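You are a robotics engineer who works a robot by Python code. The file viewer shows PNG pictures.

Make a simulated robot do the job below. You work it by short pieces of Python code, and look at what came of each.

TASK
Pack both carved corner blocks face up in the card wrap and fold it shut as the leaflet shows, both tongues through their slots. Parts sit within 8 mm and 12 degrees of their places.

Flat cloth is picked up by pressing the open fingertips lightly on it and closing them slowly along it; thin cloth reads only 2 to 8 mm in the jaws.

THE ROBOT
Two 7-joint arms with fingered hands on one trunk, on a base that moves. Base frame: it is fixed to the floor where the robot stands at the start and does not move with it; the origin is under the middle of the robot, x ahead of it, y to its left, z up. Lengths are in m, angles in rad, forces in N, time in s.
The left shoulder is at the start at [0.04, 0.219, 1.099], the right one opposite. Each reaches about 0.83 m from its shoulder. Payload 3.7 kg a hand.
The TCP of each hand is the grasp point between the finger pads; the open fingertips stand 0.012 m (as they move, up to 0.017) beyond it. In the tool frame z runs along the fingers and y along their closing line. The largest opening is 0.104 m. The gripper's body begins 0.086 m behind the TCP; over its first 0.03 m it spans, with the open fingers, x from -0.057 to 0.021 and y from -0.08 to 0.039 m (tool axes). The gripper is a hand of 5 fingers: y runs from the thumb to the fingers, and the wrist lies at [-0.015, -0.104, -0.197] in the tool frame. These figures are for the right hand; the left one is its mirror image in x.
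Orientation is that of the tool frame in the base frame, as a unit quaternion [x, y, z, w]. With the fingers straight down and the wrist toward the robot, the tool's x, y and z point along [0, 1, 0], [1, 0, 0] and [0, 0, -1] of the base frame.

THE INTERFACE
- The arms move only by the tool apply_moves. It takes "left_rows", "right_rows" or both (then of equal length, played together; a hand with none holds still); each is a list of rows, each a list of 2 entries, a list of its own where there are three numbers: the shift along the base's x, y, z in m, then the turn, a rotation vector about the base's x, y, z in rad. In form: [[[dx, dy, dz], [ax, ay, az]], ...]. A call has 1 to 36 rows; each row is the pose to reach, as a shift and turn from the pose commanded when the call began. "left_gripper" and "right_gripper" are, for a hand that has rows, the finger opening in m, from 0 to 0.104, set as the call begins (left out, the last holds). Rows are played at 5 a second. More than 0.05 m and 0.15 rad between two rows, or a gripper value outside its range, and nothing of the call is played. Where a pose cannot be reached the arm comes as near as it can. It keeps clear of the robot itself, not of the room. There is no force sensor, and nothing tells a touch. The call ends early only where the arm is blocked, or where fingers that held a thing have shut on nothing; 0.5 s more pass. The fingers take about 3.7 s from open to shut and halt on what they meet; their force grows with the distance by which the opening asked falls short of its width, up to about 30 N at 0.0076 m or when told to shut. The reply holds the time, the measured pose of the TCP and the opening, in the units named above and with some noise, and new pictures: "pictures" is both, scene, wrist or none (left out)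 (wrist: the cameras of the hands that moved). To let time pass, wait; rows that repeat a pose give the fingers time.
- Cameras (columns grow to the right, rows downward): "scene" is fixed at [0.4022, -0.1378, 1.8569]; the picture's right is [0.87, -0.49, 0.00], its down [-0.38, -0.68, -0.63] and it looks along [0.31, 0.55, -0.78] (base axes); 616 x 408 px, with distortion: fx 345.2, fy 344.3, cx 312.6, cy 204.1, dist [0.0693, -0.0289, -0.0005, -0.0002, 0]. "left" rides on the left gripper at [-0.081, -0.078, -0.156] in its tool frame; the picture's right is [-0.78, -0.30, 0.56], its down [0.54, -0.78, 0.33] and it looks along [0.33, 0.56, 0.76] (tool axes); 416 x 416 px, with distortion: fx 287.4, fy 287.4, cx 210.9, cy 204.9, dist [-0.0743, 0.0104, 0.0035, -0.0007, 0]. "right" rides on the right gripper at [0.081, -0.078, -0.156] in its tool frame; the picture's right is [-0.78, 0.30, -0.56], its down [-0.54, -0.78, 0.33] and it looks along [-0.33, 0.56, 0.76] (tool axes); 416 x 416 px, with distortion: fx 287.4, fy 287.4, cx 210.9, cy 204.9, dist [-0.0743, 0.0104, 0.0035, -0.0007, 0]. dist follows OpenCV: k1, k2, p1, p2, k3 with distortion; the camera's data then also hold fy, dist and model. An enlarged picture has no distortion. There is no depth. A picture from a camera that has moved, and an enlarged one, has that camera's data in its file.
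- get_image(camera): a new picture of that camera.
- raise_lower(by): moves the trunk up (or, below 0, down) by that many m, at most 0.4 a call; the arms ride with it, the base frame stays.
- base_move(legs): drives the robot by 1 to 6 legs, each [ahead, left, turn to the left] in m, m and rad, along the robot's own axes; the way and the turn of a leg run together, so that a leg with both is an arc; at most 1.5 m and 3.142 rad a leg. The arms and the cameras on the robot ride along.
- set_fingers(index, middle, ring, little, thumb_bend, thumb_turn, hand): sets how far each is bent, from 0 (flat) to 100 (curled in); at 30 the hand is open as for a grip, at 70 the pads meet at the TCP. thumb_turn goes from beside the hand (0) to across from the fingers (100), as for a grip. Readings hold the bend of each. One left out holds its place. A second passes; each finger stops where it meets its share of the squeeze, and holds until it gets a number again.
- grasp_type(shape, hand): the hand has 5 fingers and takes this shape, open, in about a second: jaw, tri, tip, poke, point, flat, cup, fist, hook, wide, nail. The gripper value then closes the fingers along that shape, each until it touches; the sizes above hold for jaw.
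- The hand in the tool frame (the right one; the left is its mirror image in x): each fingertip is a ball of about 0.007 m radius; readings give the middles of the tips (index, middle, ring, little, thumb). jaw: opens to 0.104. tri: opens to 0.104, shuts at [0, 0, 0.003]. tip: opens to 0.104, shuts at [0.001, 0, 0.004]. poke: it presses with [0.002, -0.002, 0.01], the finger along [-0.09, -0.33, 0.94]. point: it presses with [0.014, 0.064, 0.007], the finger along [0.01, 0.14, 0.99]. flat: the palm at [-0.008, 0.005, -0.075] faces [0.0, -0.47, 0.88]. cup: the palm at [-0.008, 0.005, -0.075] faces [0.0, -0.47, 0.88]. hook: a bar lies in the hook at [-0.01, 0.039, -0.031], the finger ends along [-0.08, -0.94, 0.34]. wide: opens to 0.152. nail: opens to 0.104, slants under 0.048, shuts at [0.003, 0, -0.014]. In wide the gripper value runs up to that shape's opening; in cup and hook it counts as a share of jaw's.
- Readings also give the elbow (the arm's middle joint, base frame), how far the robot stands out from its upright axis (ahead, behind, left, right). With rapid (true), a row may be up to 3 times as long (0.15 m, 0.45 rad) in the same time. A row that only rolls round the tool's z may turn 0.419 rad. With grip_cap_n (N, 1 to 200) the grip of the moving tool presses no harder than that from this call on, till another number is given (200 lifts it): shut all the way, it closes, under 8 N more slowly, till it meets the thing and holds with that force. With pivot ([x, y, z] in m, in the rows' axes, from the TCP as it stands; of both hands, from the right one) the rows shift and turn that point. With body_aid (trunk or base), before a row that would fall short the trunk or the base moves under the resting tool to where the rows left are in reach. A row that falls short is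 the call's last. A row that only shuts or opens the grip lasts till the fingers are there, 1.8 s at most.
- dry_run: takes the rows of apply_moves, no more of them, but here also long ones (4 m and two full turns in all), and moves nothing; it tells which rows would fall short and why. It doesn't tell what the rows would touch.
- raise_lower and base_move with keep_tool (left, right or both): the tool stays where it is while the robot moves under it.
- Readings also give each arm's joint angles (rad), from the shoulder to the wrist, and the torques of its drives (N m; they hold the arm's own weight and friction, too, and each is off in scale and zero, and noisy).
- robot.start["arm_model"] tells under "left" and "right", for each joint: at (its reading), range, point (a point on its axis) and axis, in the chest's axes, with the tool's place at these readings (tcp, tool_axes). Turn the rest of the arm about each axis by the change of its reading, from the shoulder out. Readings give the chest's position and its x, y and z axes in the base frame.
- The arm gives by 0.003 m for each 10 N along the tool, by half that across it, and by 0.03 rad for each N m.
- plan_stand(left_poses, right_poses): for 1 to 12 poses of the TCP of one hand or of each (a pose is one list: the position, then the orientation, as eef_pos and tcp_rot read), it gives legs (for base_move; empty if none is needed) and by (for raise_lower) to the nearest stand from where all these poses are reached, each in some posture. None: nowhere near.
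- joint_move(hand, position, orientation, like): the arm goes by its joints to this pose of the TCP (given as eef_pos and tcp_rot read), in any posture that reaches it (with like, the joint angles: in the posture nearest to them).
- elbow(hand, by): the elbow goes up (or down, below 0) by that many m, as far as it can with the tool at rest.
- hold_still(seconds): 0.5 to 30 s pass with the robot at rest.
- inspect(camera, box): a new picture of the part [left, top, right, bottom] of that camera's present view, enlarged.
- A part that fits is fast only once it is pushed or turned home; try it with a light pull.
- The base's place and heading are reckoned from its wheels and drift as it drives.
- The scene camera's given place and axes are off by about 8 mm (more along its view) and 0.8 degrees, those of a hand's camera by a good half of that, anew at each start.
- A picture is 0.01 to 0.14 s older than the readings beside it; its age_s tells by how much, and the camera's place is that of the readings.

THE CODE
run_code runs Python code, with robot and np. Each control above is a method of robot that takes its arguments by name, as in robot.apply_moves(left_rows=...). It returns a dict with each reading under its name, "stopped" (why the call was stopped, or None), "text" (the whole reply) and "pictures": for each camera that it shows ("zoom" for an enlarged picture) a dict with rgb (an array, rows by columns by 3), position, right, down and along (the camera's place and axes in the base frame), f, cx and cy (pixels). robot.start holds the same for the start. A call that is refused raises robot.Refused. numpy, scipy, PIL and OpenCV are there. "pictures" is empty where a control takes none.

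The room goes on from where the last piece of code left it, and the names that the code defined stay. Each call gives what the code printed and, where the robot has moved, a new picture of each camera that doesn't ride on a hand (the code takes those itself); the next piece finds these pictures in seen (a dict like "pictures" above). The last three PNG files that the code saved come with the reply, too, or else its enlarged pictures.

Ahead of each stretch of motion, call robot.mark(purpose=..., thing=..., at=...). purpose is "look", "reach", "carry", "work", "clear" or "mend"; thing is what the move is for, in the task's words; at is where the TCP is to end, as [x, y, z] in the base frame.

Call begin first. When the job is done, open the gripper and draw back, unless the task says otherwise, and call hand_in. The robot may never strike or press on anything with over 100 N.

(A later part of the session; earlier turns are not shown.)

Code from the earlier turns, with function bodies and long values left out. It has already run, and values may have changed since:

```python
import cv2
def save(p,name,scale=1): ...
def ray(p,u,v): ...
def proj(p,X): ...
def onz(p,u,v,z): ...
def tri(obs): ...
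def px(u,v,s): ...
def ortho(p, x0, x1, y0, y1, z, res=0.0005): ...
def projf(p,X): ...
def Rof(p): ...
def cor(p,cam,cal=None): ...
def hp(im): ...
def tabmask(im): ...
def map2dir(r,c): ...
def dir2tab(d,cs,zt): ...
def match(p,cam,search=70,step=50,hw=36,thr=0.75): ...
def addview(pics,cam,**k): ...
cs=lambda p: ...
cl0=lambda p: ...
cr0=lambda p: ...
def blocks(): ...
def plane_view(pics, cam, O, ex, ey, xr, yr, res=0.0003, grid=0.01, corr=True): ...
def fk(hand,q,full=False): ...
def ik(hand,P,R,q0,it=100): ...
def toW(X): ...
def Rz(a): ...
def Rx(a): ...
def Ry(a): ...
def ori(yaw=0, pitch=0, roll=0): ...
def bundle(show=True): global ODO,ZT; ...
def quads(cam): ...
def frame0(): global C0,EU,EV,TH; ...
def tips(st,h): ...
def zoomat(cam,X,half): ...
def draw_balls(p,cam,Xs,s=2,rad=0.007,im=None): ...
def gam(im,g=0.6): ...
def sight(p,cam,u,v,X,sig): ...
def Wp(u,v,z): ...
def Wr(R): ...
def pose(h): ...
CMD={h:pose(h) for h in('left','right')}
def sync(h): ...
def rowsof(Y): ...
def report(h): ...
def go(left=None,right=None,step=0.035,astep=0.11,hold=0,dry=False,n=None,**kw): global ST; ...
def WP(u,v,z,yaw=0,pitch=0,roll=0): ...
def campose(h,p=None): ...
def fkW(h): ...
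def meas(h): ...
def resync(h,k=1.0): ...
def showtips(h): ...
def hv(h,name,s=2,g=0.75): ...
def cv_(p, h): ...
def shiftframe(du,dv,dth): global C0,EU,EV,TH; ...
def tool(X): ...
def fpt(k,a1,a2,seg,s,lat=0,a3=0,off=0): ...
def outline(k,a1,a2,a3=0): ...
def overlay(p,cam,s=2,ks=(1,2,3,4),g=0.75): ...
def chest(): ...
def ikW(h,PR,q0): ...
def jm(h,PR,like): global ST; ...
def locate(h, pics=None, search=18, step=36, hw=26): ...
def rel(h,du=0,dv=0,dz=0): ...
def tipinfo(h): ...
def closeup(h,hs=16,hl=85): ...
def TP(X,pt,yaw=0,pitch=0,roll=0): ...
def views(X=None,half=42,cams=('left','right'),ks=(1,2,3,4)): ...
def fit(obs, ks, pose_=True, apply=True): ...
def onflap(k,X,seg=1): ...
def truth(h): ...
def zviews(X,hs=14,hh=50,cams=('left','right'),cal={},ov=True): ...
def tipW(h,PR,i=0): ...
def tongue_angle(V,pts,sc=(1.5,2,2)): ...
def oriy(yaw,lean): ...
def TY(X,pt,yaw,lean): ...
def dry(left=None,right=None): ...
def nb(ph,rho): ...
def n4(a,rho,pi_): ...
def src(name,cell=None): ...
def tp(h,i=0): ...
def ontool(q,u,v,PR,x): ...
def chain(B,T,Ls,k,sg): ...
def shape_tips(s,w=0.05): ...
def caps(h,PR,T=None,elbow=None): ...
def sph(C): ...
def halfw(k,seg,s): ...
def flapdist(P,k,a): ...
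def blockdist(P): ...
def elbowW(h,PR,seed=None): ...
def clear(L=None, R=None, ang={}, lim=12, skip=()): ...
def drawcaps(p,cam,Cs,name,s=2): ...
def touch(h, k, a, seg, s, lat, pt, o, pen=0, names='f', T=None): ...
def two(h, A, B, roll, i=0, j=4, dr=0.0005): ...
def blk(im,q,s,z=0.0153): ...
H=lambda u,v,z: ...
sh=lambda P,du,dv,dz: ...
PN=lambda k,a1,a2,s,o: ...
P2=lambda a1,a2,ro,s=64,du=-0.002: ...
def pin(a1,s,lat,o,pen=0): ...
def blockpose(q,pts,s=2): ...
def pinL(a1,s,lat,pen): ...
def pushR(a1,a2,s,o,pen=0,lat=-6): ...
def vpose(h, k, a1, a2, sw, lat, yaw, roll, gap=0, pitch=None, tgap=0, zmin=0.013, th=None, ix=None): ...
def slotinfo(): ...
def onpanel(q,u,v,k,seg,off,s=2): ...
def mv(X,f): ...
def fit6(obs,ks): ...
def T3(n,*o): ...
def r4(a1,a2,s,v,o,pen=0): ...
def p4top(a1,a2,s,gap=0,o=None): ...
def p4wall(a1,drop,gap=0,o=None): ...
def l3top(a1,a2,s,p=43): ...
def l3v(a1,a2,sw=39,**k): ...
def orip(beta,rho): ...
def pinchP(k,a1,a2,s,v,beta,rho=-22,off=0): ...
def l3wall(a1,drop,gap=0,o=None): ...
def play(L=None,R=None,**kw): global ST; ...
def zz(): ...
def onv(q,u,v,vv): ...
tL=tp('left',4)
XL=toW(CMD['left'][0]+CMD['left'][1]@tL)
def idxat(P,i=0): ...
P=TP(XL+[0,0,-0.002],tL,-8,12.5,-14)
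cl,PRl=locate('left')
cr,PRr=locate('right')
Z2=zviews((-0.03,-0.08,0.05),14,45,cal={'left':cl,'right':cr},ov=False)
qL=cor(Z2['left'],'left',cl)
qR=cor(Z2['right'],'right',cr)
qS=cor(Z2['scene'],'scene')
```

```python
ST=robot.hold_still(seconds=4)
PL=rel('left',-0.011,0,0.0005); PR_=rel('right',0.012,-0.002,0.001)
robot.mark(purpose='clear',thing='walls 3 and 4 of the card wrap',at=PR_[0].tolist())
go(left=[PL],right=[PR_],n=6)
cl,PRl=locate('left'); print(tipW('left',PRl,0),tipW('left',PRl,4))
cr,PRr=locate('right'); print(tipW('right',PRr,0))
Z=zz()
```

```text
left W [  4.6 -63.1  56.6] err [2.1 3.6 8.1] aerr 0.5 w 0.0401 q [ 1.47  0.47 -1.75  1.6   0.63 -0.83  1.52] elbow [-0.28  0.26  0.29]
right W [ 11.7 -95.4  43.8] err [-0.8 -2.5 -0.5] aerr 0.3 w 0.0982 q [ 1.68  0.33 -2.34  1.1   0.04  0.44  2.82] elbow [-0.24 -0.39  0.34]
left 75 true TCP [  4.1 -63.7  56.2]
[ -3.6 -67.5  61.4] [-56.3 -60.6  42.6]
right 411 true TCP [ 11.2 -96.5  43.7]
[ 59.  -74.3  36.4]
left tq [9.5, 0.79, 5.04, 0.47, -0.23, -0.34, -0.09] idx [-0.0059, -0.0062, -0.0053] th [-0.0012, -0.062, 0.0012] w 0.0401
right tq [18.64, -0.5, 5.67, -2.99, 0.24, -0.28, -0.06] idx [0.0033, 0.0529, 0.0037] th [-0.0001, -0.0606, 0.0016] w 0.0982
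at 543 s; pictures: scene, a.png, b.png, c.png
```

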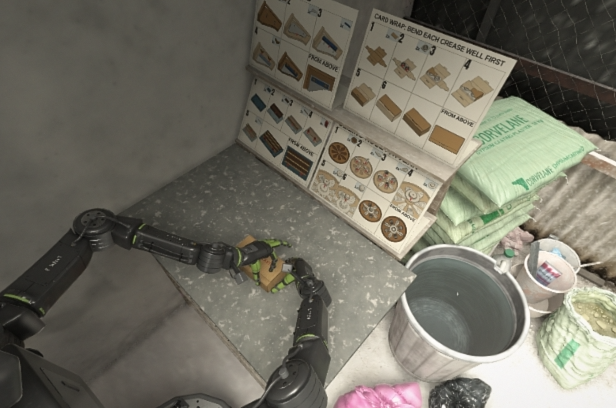

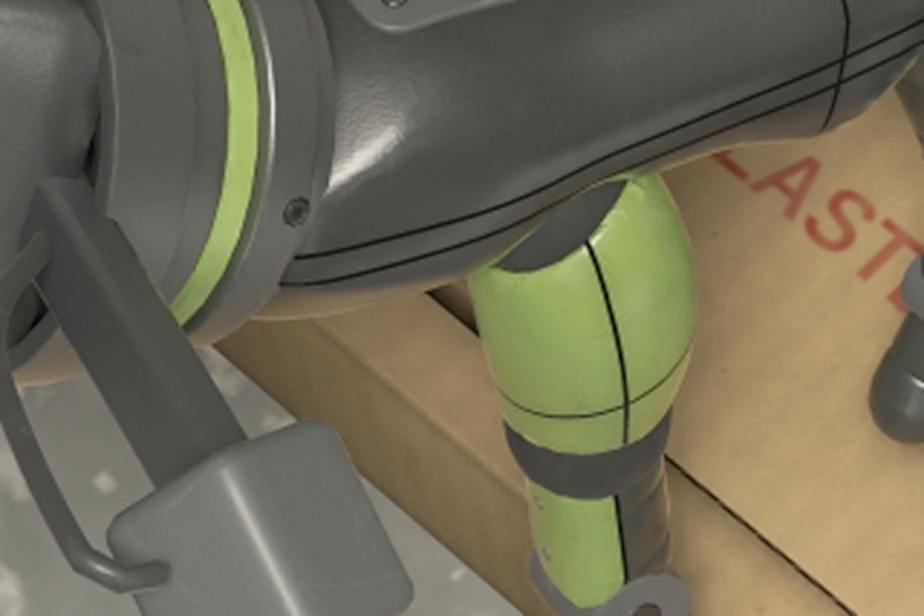

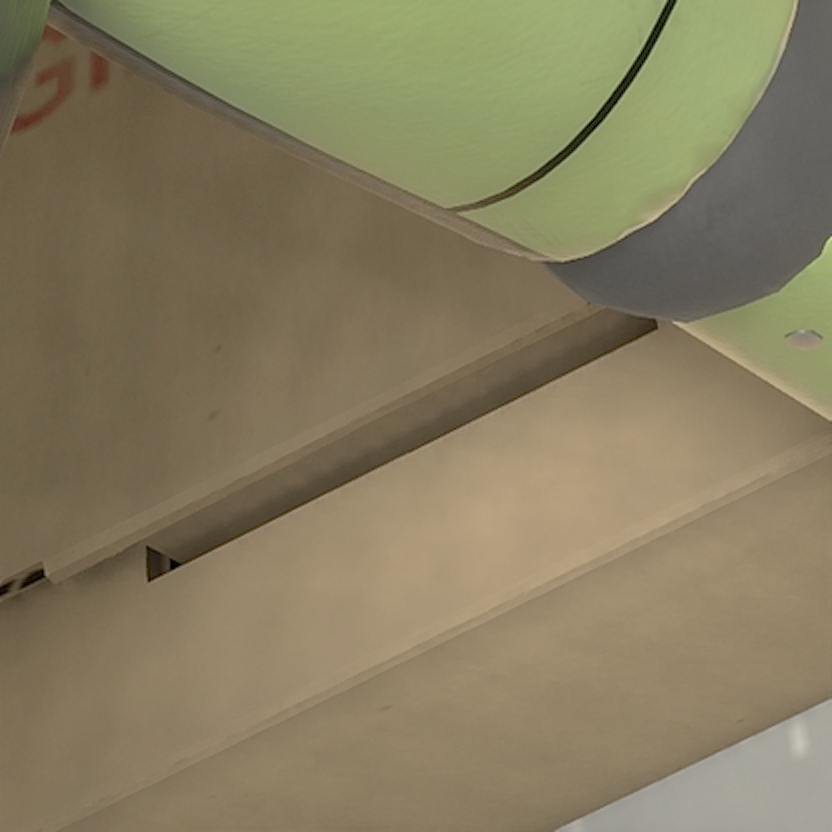

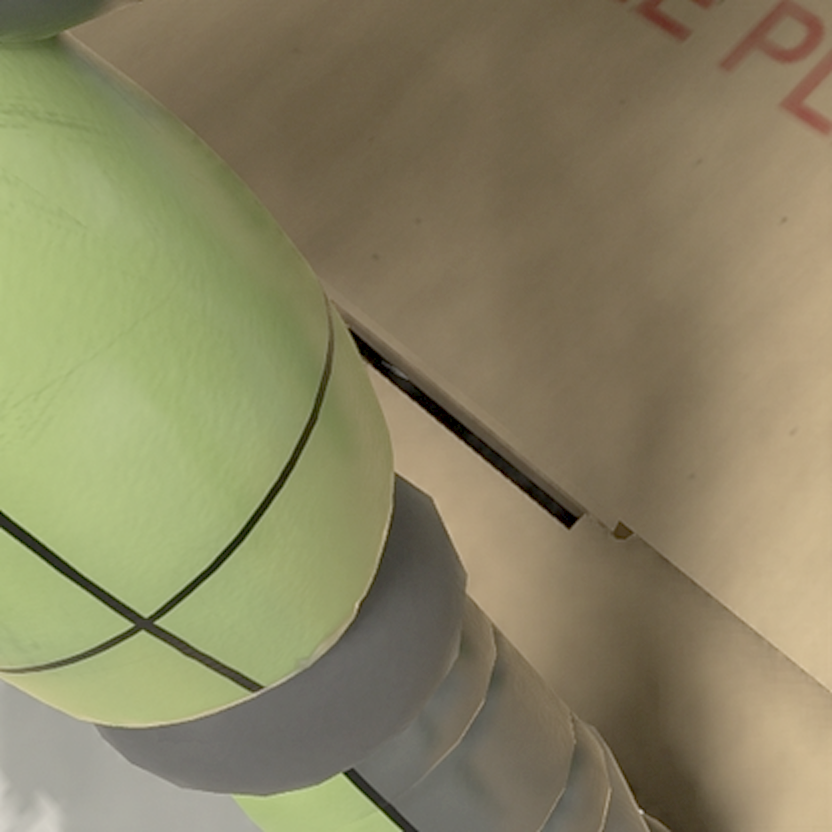

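```python
PL=rel('left',-0.009,0,0.015); PR_=rel('right',0.008,-0.004,0.003)
robot.mark(purpose='clear',thing='card wrap',at=PL[0].tolist())
go(left=[PL],right=[PR_],n=6)
cl,PRl=locate('left'); print(tipW('left',PRl,0),tipW('left',PRl,4))
cr,PRr=locate('right'); print(tipW('right',PRr,0))
Z=zz()
```

```text
left W [ -7.4 -63.4  66.5] err [-0.6  2.4  3. ] aerr 0.5 w 0.0405 q [ 1.48  0.5  -1.74  1.67  0.64 -0.87  1.53] elbow [-0.28  0.27  0.29]
right W [ 22.1 -99.   47.5] err [ 1.4 -1.3  0.2] aerr 0.3 w 0.0982 q [ 1.68  0.31 -2.34  1.04  0.04  0.48  2.82] elbow [-0.24 -0.39  0.34]
left 85 true TCP [ -8.5 -64.1  66. ]
[-15.  -67.9  70.9] [-66.6 -60.6  51.5]
right 429 true TCP [  20.9 -100.3   46.4]
[ 68.7 -78.1  39.1]
left tq [11.65, -0.53, 8.19, 0.3, -0.89, 0.29, 0.01] idx [-0.0056, -0.0051, -0.0048] th [-0.0003, -0.0599, 0.0027] w 0.0405
right tq [19.09, -1.65, 5.44, -2.93, 0.33, -0.29, -0.02] idx [0.0033, 0.0529, 0.0037] th [-0.0001, -0.0606, 0.0016] w 0.0982
at 545 s; pictures: scene, a.png, b.png, c.png
```

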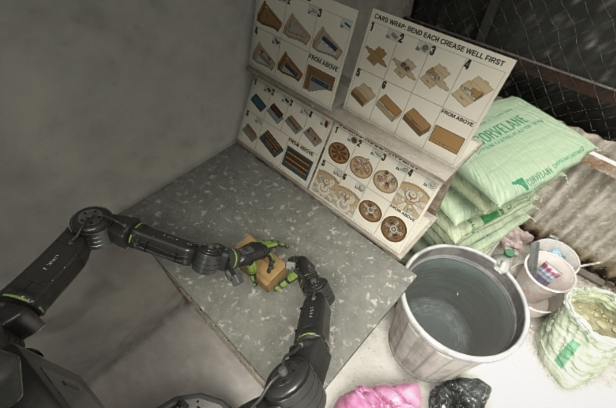

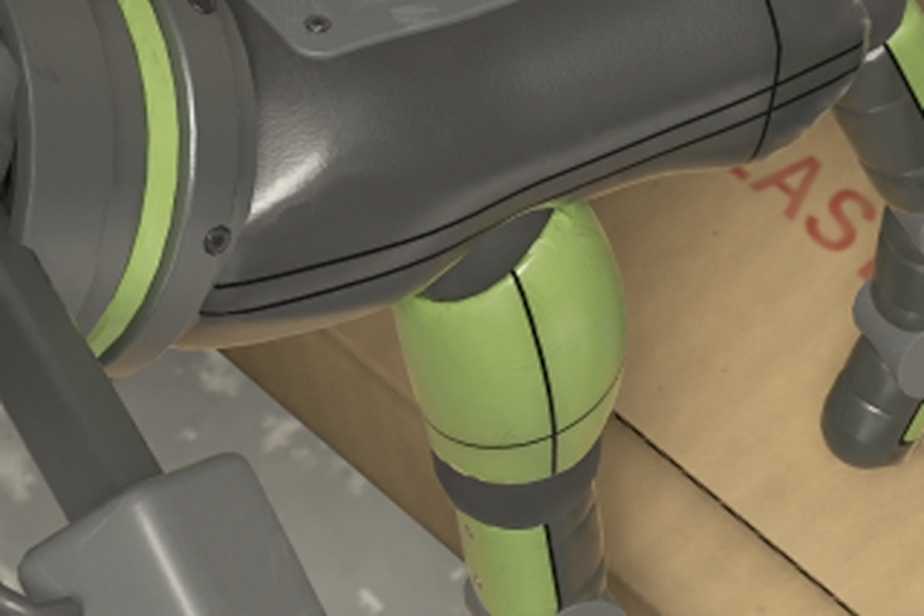

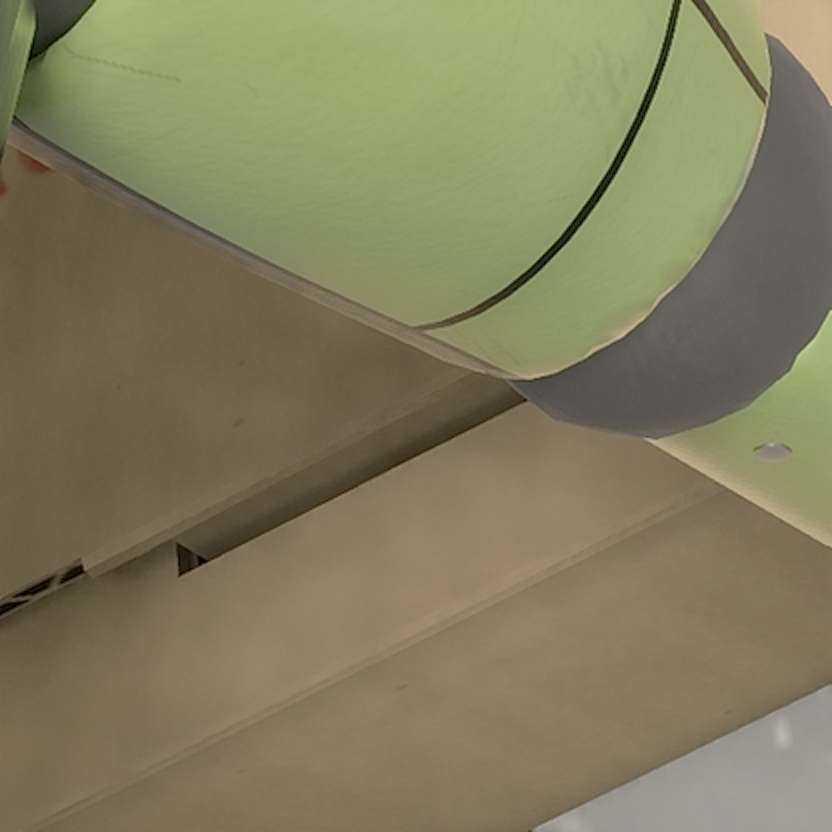

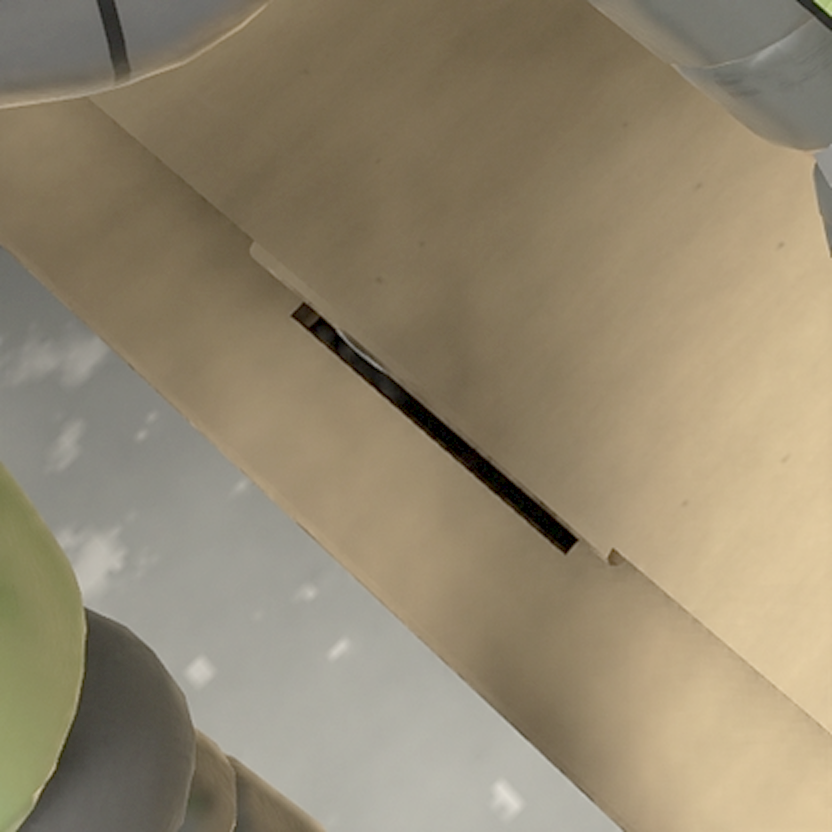

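```python
Z2=zviews((-0.0,-0.085,0.035),22,75,cal={'left':cl,'right':cr},ov=False)
save(gam(cv2.resize(Z2['left']['rgb'],None,fx=2,fy=2,interpolation=cv2.INTER_CUBIC),0.6),'b.png'); save(gam(cv2.resize(Z2['right']['rgb'],None,fx=2,fy=2,interpolation=cv2.INTER_CUBIC),0.6),'c.png')
```

```text
at 545 s; pictures: a.png, b.png, c.png
```

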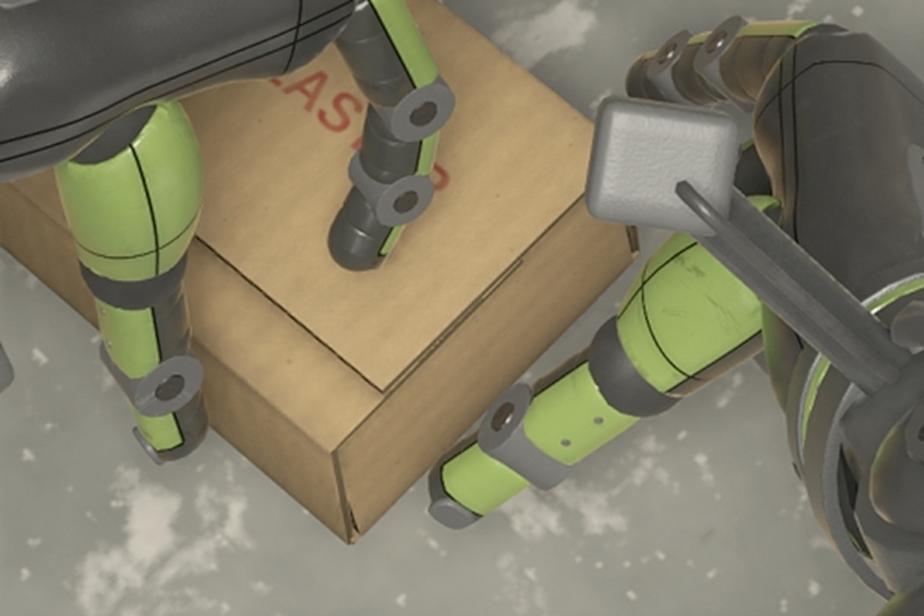

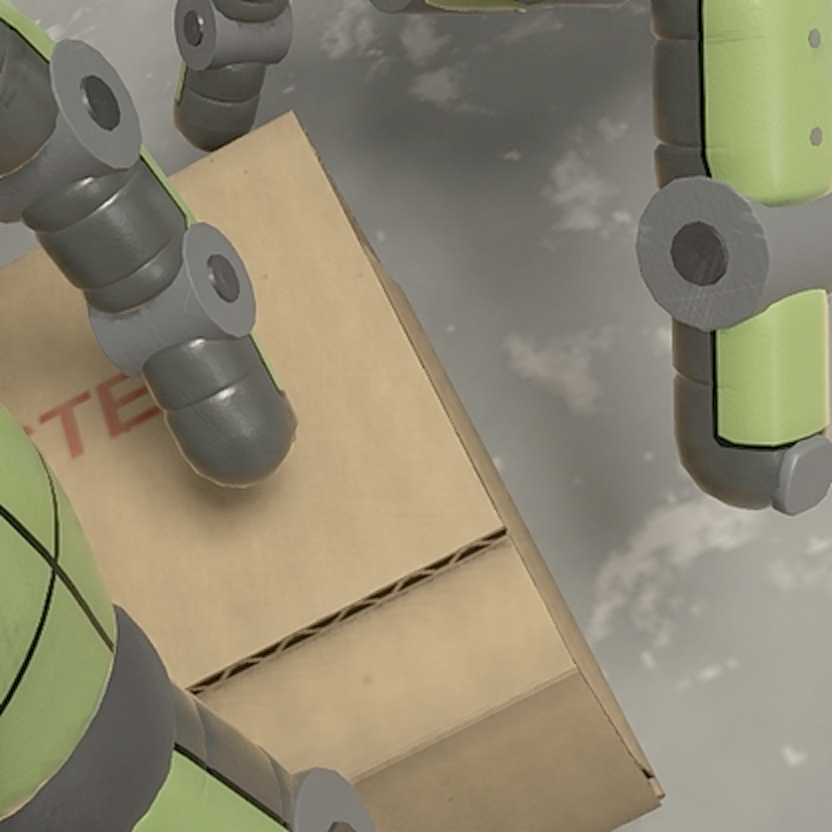

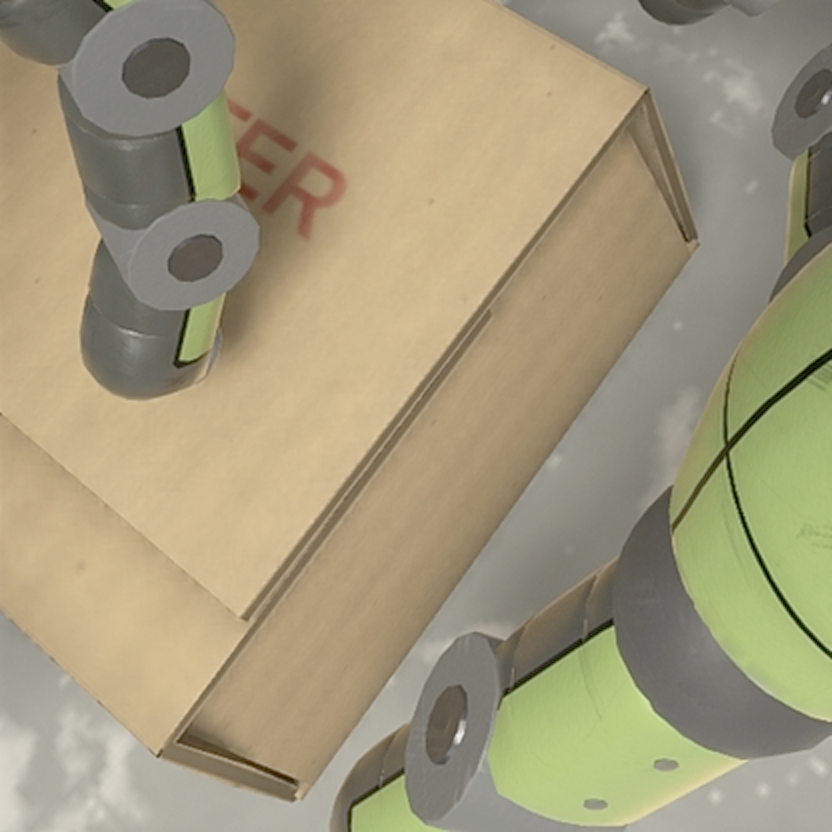

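```python
qL=cor(Z2['left'],'left',cl); qR=cor(Z2['right'],'right',cr); qS=cor(Z2['scene'],'scene')
T3('top4 corner',(qL,2,503,526),(qR,2,243,616),(qS,1.5,384,388))
T3('top3 hinge corner',(qL,2,575,668),(qR,2,161,750),(qS,1.5,334,450))
T3('top4 hinge corner',(qL,2,291,111),(qR,2,645,90))
T3('base near right',(qL,2,660,803),(qR,2,298,800),(qS,1.5,350,543))
T3('base far right',(qR,2,698,245),(qS,1.5,637,254))
T3('top3 end',(qR,2,491,314),(qS,1.5,522,261))
print(ST['text'])
```

```text
top4 corner [-29.8 -89.7  51.2] [0.0002, 0.0002, 0.0003]
top3 hinge corner [-46.1 -89.4  46. ] [0.0004, 0.0002, 0.0005]
top4 hinge corner [ 48.4 -90.2  50.5] [0.0001, 0.0001]
base near right [-47.3 -89.7   0.3] [0.0001, 0.0002, 0.0002]
base far right [ 47.  -92.4   4.9] [0.0002, 0.0002]
top3 end [ 14.  -90.2  47.2] [0.0001, 0.0001]
t: 545.1
left_eef_pos: [0.5357, 0.3564, 0.905]
left_tcp_rot: [0.614, 0.773, 0.004, 0.16]
left_width: 0.0405
left_shape: fingers
left_bend: [75.0, 12.0, 12.0, 12.0, 26.0, 97.0]
left_fingertips: [[-0.0056, -0.0051, -0.0048], [0.0105, 0.0891, -0.0061], [0.0313, 0.0849, -0.0105], [0.0488, 0.0688, -0.0276], [-0.0003, -0.0599, 0.0027]]
left_joint angles: [1.48, 0.496, -1.738, 1.669, 0.639, -0.873, 1.529]
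left_joint torques: [11.65, -0.53, 8.19, 0.3, -0.89, 0.29, 0.01]
left_elbow: [0.1705, 0.5798, 1.1308]
right_eef_pos: [0.5752, 0.3324, 0.886]
right_tcp_rot: [0.423, 0.824, 0.109, -0.359]
right_width: 0.0982
right_shape: fingers
right_bend: [34.0, 100.0, 100.0, 100.0, 30.0, 97.0]
right_fingertips: [[0.0033, 0.0529, 0.0037], [-0.0091, -0.0072, -0.0568], [-0.0244, -0.0104, -0.0634], [-0.0372, -0.0096, -0.0676], [-0.0001, -0.0606, 0.0016]]
right_joint angles: [1.676, 0.314, -2.337, 1.044, 0.037, 0.483, 2.82]
right_joint torques: [19.09, -1.65, 5.44, -2.93, 0.33, -0.29, -0.02]
right_elbow: [0.4244, -0.0289, 1.1761]
left joints allow a turn about the tool's z of: [0.873, -2.269]
right joints allow a turn about the tool's z of: [0.175, -0.698]
trunk travel left (down, up): [-0.396, 0.075]
robot x, y, heading: [-0.0061, 0.1288, 0.365]
stands out: [0.686, 0.345, 0.42, 0.382]
chest position: [-0.0037, 0.1324, 1.159]
chest axes: [[0.9336, 0.3584, -0.0034], [-0.3584, 0.9336, 0.0], [0.0031, 0.0012, 1.0]]
at 545 s; pictures: none, as the robot has not moved
```

```python
L1=rel('left',-0.01,0.01,0.045); R1=rel('right',0.003,-0.04,0.04)
L2=rel('left',-0.10,0.10,0.14); R2=rel('right',-0.02,-0.16,0.13)
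go(left=[L1,L2],right=[R1,R2],dry=True)
```

```text
7 rows every row is in reach
left fingertips at the last pose, as now bent (base frame): [[0.404, 0.412, 1.049], [0.489, 0.452, 1.066], [0.479, 0.471, 1.065], [0.457, 0.487, 1.074], [0.352, 0.403, 1.031]]
right fingertips at the last pose, as now bent (base frame): [[0.646, 0.211, 1.008], [0.634, 0.137, 1.051], [0.64, 0.122, 1.044], [0.647, 0.112, 1.039], [0.56, 0.138, 1.021]]
at 545 s; pictures: scene
```

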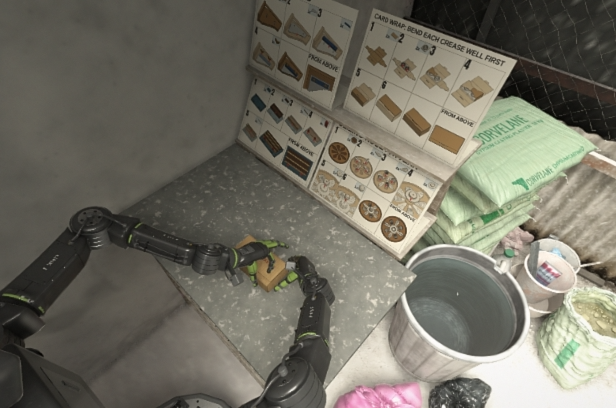

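```python
robot.mark(purpose='clear',thing='card wrap',at=L2[0].tolist())
go(left=[L1],right=[R1],n=3)
go(left=[L2],right=[R2],n=7,left_gripper=0.104,right_gripper=0.104)
print(ST['left_shape'],ST['left_bend'],ST['right_shape'],ST['right_bend'])
cl,PRl=locate('left'); cr,PRr=locate('right')
Z3=zviews((0,0,0.03),30,90,cal={'left':cl,'right':cr},ov=False)
```

```text
left W [-18.6 -54.1 111.6] err [-1.5  1.3  3.1] aerr 0.5 w 0.0407 q [ 1.58  0.55 -1.73  1.76  0.74 -0.92  1.5 ] elbow [-0.28  0.28  0.32]
right W [  24.4 -141.3   88.3] err [ 1.5 -3.6  1. ] aerr 0.3 w 0.0982 q [ 1.78  0.4  -2.37  1.1   0.03  0.56  2.84] elbow [-0.25 -0.42  0.37]
left W [-107.8   36.1  205.5] err [-0.8  1.7  2. ] aerr 0.5 w 0.0973 q [ 1.8   0.95 -1.66  2.17  1.   -1.04  1.37] elbow [-0.37  0.37  0.37]
right W [  -0.1 -261.7  176.3] err [ 0.2 -4.5 -1. ] aerr 0.3 w 0.0002 q [ 2.04  0.67 -2.47  1.22 -0.04  0.78  2.85] elbow [-0.3  -0.5   0.42]
tip [31.0, 93.0, 95.0, 96.0, 30.0, 97.0] point [29.0, 100.0, 100.0, 100.0, 99.0, 88.0]
left 411 true TCP [-108.1   35.8  206. ]
right 724 true TCP [  -0.8 -262.3  176.4]
at 553 s; pictures: scene, a.png, b.png, c.png
```

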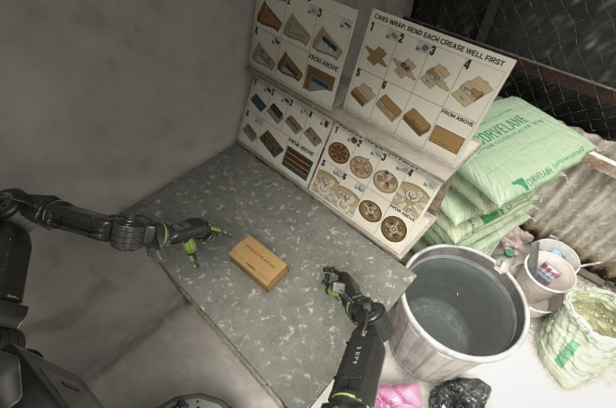

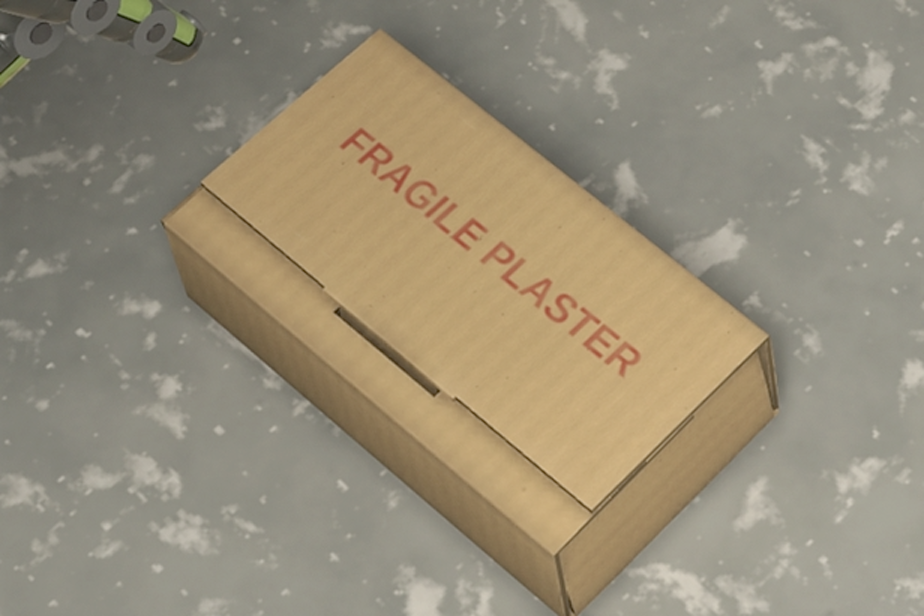

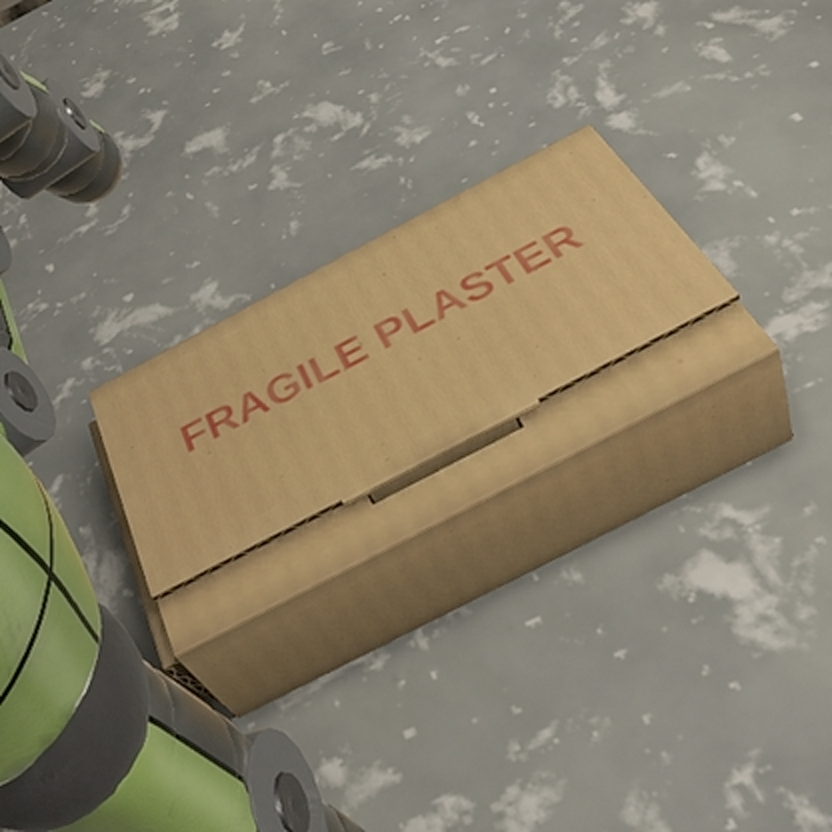

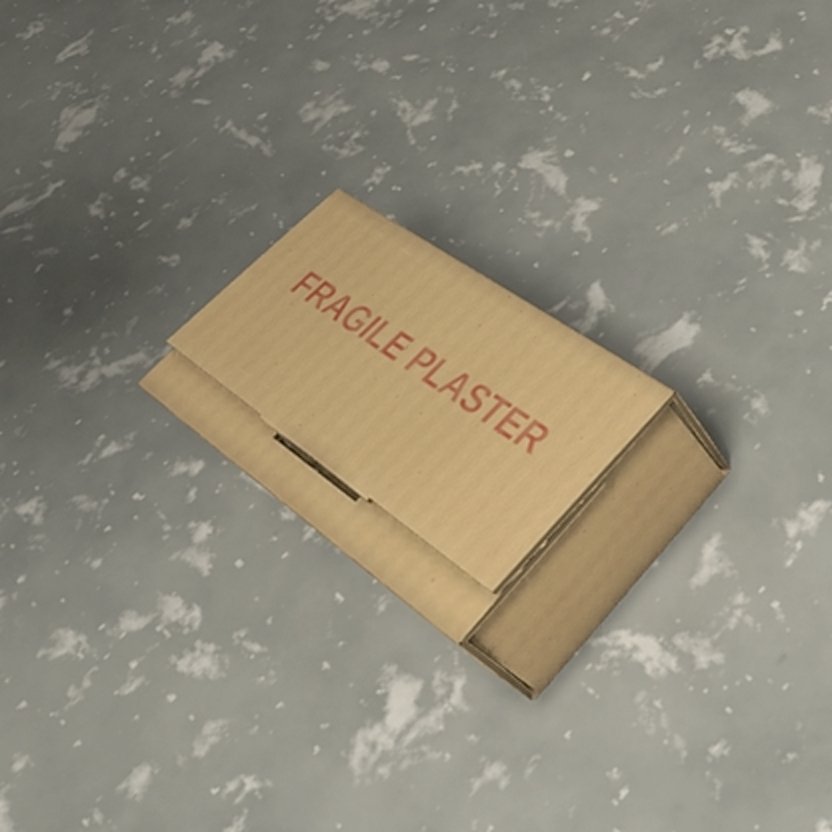

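```python
qL=cor(Z3['left'],'left',cl); qR=cor(Z3['right'],'right',cr); qS=cor(Z3['scene'],'scene')
T3('top4 near right',(qL,2,738,295),(qR,2,494,591),(qS,1.5,592,508))
T3('top4 near left',(qL,2,153,597),(qR,2,166,343),(qS,1.5,201,184))
T3('top4 far right',(qL,2,591,125),(qR,2,674,390),(qS,1.5,768,334))
T3('top4 far left',(qL,2,89,398),(qR,2,337,187),(qS,1.5,379,29))
T3('top3 hinge left',(qL,2,174,653),(qR,2,138,383),(qS,1.5,162,221))
A=zoomat('left',Wp(-0.02,0.09,0.03),40); save(gam(cv2.resize(A['rgb'],None,fx=2,fy=2,interpolation=cv2.INTER_CUBIC),0.6),'b.png')
B=zoomat('right',Wp(0.0,-0.09,0.025),42); save(gam(cv2.resize(B['rgb'],None,fx=2,fy=2,interpolation=cv2.INTER_CUBIC),0.7),'c.png')
Lf=robot.inspect(camera='scene',box=[330,0,530,170])['pictures']['zoom']; save(cv2.resize(Lf['rgb'],None,fx=2,fy=2,interpolation=cv2.INTER_CUBIC),'a.png')
```

```text
top4 near right [-29.7 -89.6  51.2] [0.0004, 0.0001, 0.0004]
top4 near left [-29.4  87.1  52. ] [0.0001, 0.0001, 0.0001]
top4 far right [ 48.5 -90.2  50.8] [0.001, 0.0005, 0.0004]
top4 far left [49.8 88.2 49.6] [0.0012, 0.0011, 0.0004]
top3 hinge left [-45.3  87.9  47.8] [0.0004, 0.0004, 0.0007]
at 556 s; pictures: b.png, c.png, a.png
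```

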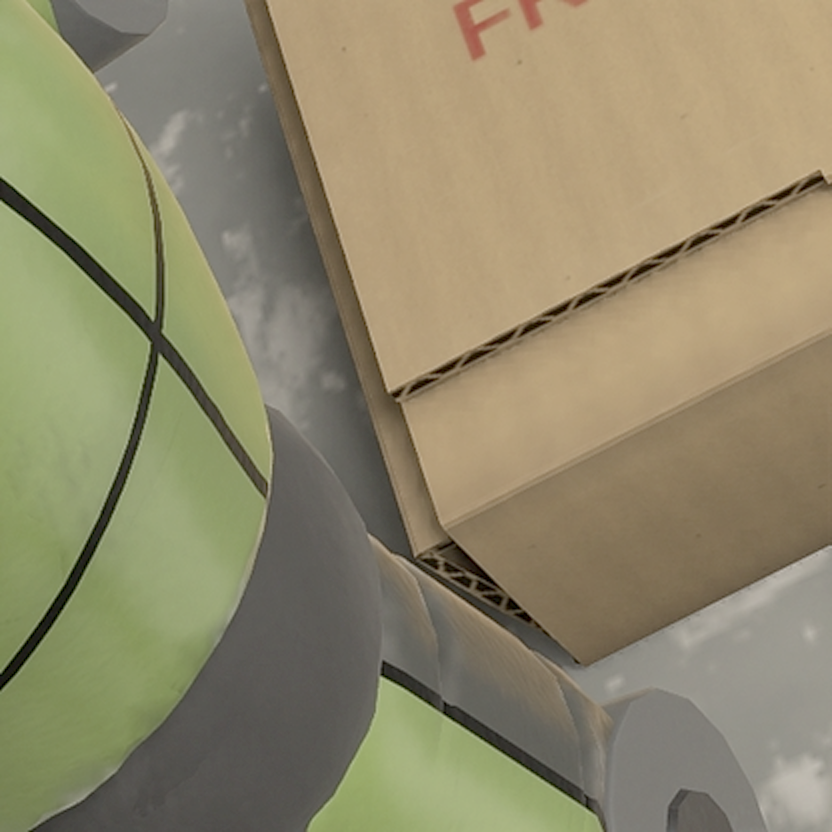

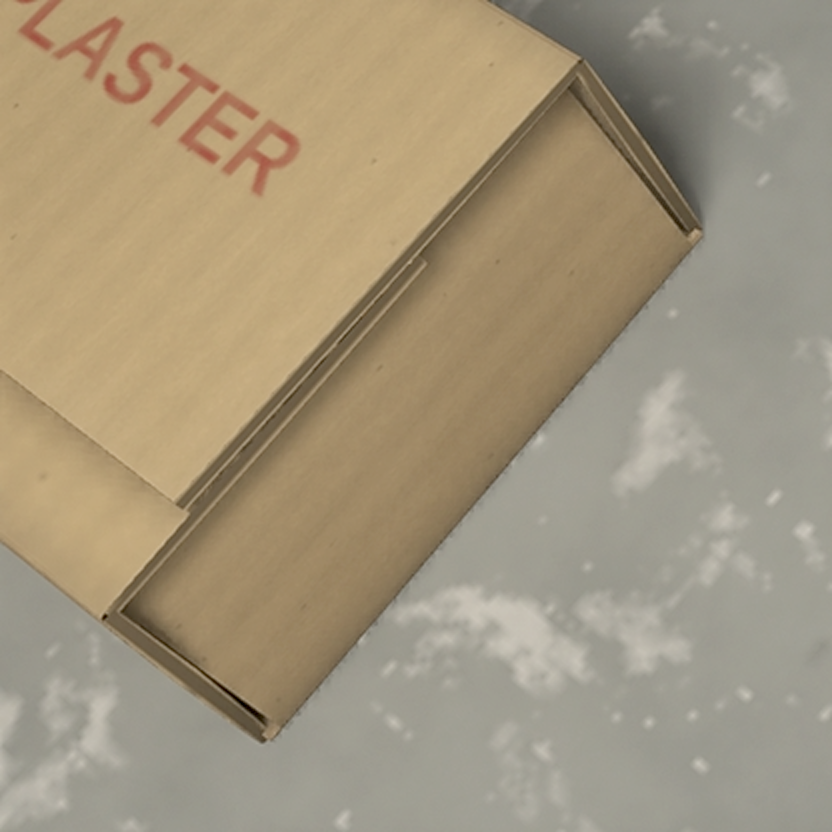

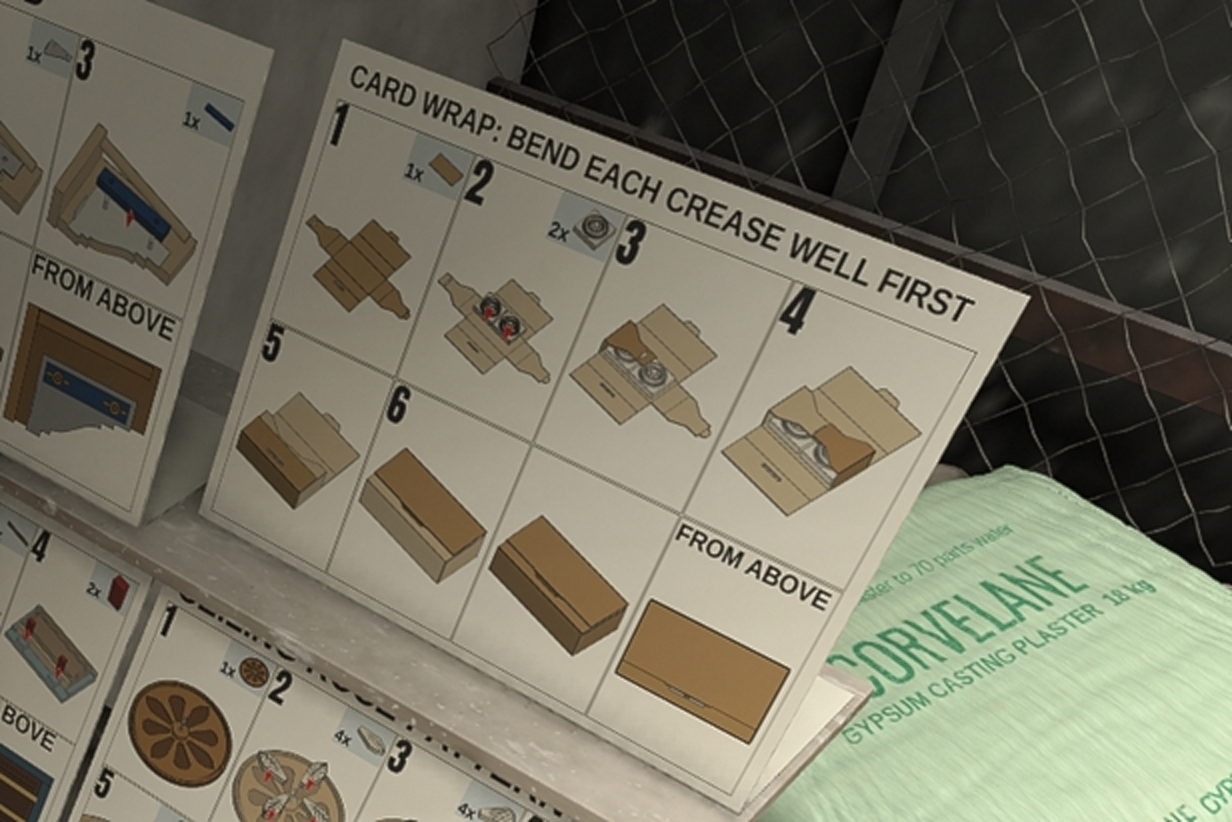

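```python
print(src('tri')); print(src('px'))
qA=cor(A,'left',cl); qB=cor(B,'right',cr)
def ray_(q,u,v,s):
    x,y=px(u,v,s); d=np.array(q['along'])+np.array(q['right'])*(x-q['cx'])/q['f']+np.array(q['down'])*(y-q['cy'])/q['f']
    o=toW(np.array(q['position'])); e=toW(np.array(q['position'])+d)-o; return o,e
for nm,q,uv,U in[('wall1 top',qA,(415,556),-0.0445),('top3 hinge',qA,(441,525),-0.0458),('wall3 base',qA,(585,666),-0.0472)]:
    o,e=ray_(q,*uv,2); print(nm,((o+e*(U-o[0])/e[0])*1000).round(1),[((o+e*(z-o[2])/e[2])*1000).round(1) for z in(0.040,0.042,0.044)])
for nm,q,uv,U in[('wall2 far top',qB,(568,90),0.046),('wall2 far base',qB,(688,239),0.046)]:
    o,e=ray_(q,*uv,2); print(nm,((o+e*(U-o[0])/e[0])*1000).round(1))
```

```text
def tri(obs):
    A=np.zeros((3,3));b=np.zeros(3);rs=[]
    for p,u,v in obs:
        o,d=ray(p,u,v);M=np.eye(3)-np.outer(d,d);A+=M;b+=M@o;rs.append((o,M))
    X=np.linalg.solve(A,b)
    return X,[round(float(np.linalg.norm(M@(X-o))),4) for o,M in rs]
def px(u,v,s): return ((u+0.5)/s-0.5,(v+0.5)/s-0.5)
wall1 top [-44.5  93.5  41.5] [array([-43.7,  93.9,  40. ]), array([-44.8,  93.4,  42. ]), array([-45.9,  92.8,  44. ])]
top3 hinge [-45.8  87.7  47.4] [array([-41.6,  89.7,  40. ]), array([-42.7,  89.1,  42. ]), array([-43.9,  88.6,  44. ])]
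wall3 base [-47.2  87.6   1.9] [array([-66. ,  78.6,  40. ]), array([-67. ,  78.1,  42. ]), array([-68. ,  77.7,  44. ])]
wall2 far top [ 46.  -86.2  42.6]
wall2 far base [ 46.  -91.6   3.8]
at 556 s; pictures: none, as the robot has not moved
```

```python
robot.mark(purpose='clear',thing='card wrap',at=CMD['right'][0].tolist())
ST=robot.grasp_type(shape='jaw',hand='right'); print(ST['right_width'],ST['left_width'])
now=robot.get_image(camera='scene')['pictures']['scene']['rgb']; st0=robot.start['pictures']['scene']['rgb']
save(cv2.resize(np.vstack([st0,now]),None,fx=1.5,fy=1.5,interpolation=cv2.INTER_CUBIC),'a.png')
S=zoomat('scene',Wp(0,0,0.02),34); save(cv2.resize(S['rgb'],None,fx=1.5,fy=1.5,interpolation=cv2.INTER_CUBIC),'b.png')
A=zoomat('left',Wp(-0.031,0,0.049),36); save(gam(cv2.resize(A['rgb'],None,fx=2,fy=2,interpolation=cv2.INTER_CUBIC),0.7),'c.png')
```

```text
0.0971 0.0973
at 558 s; pictures: scene, a.png, b.png, c.png
```

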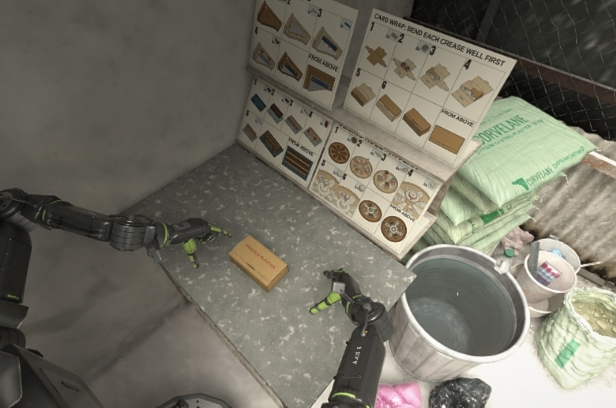

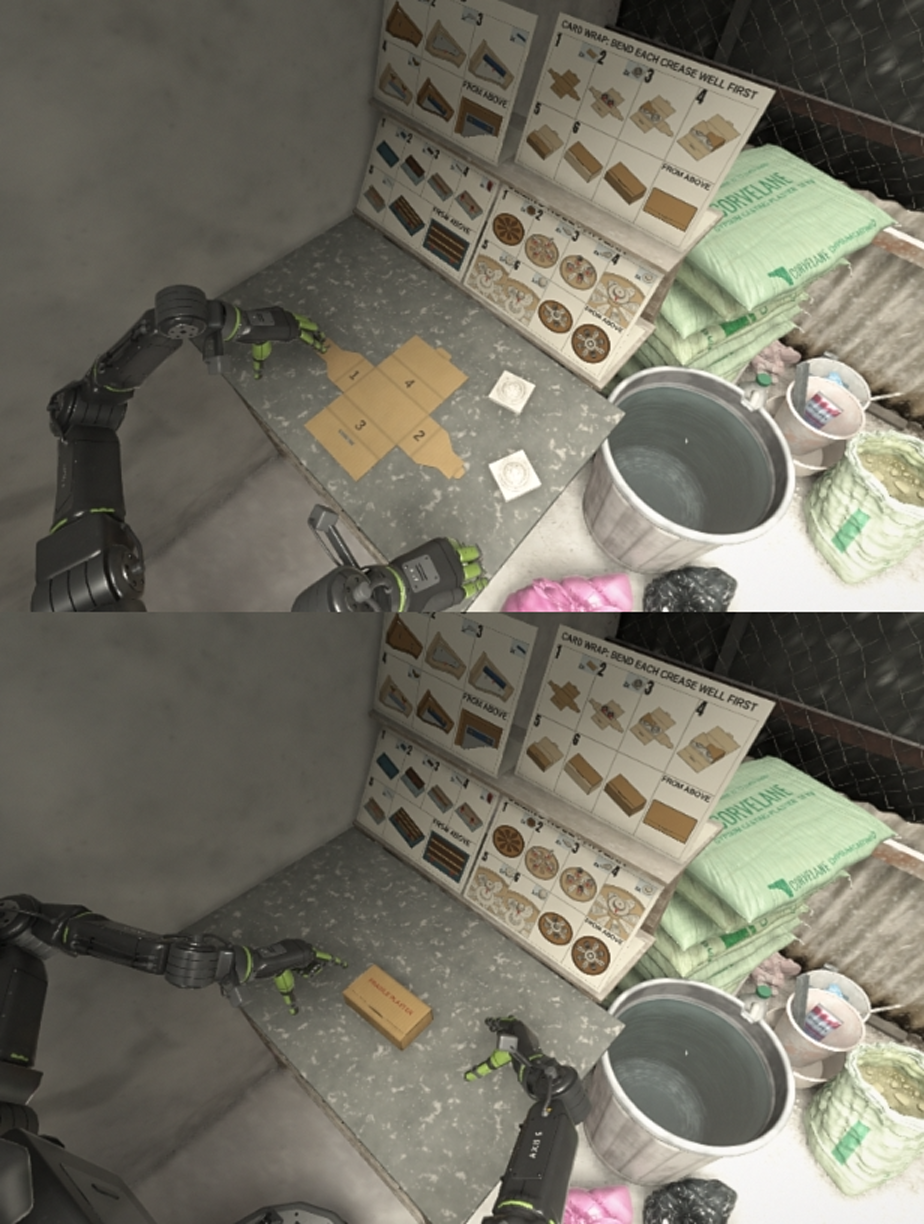

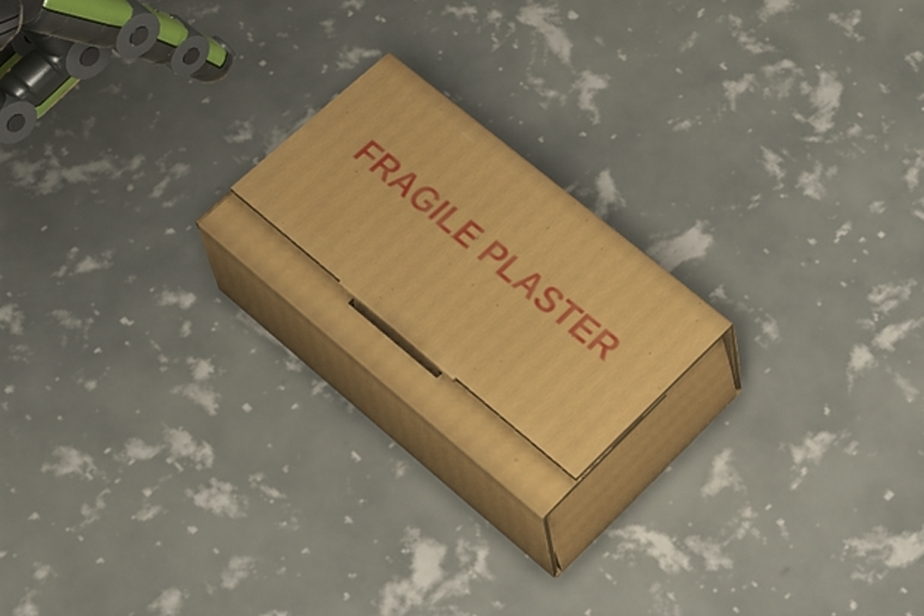

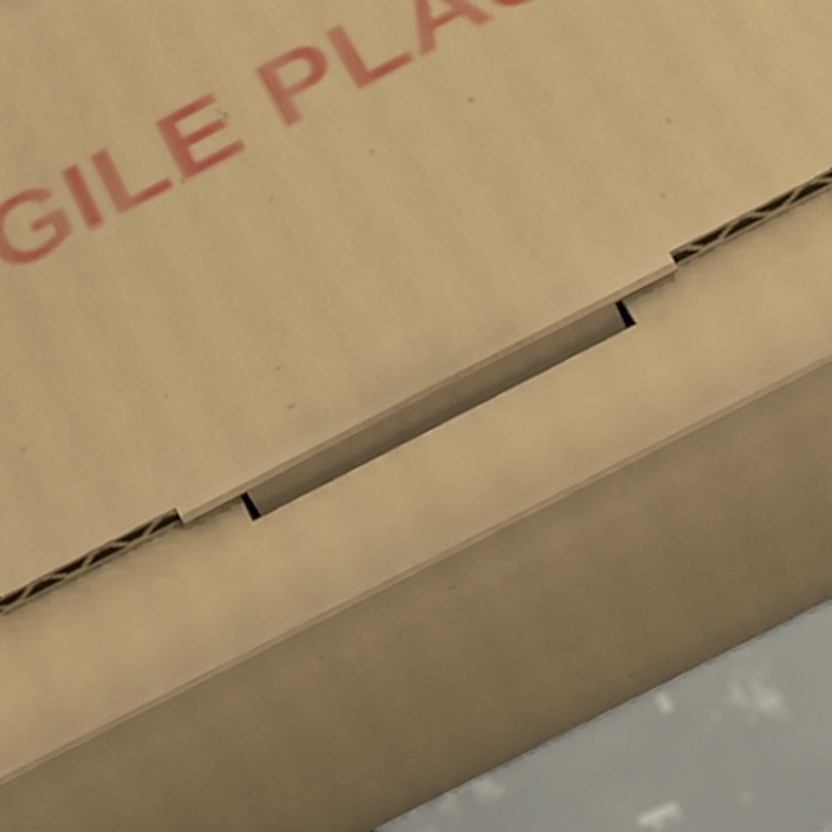

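Request:
hand_in()

```text
Handed in.
```

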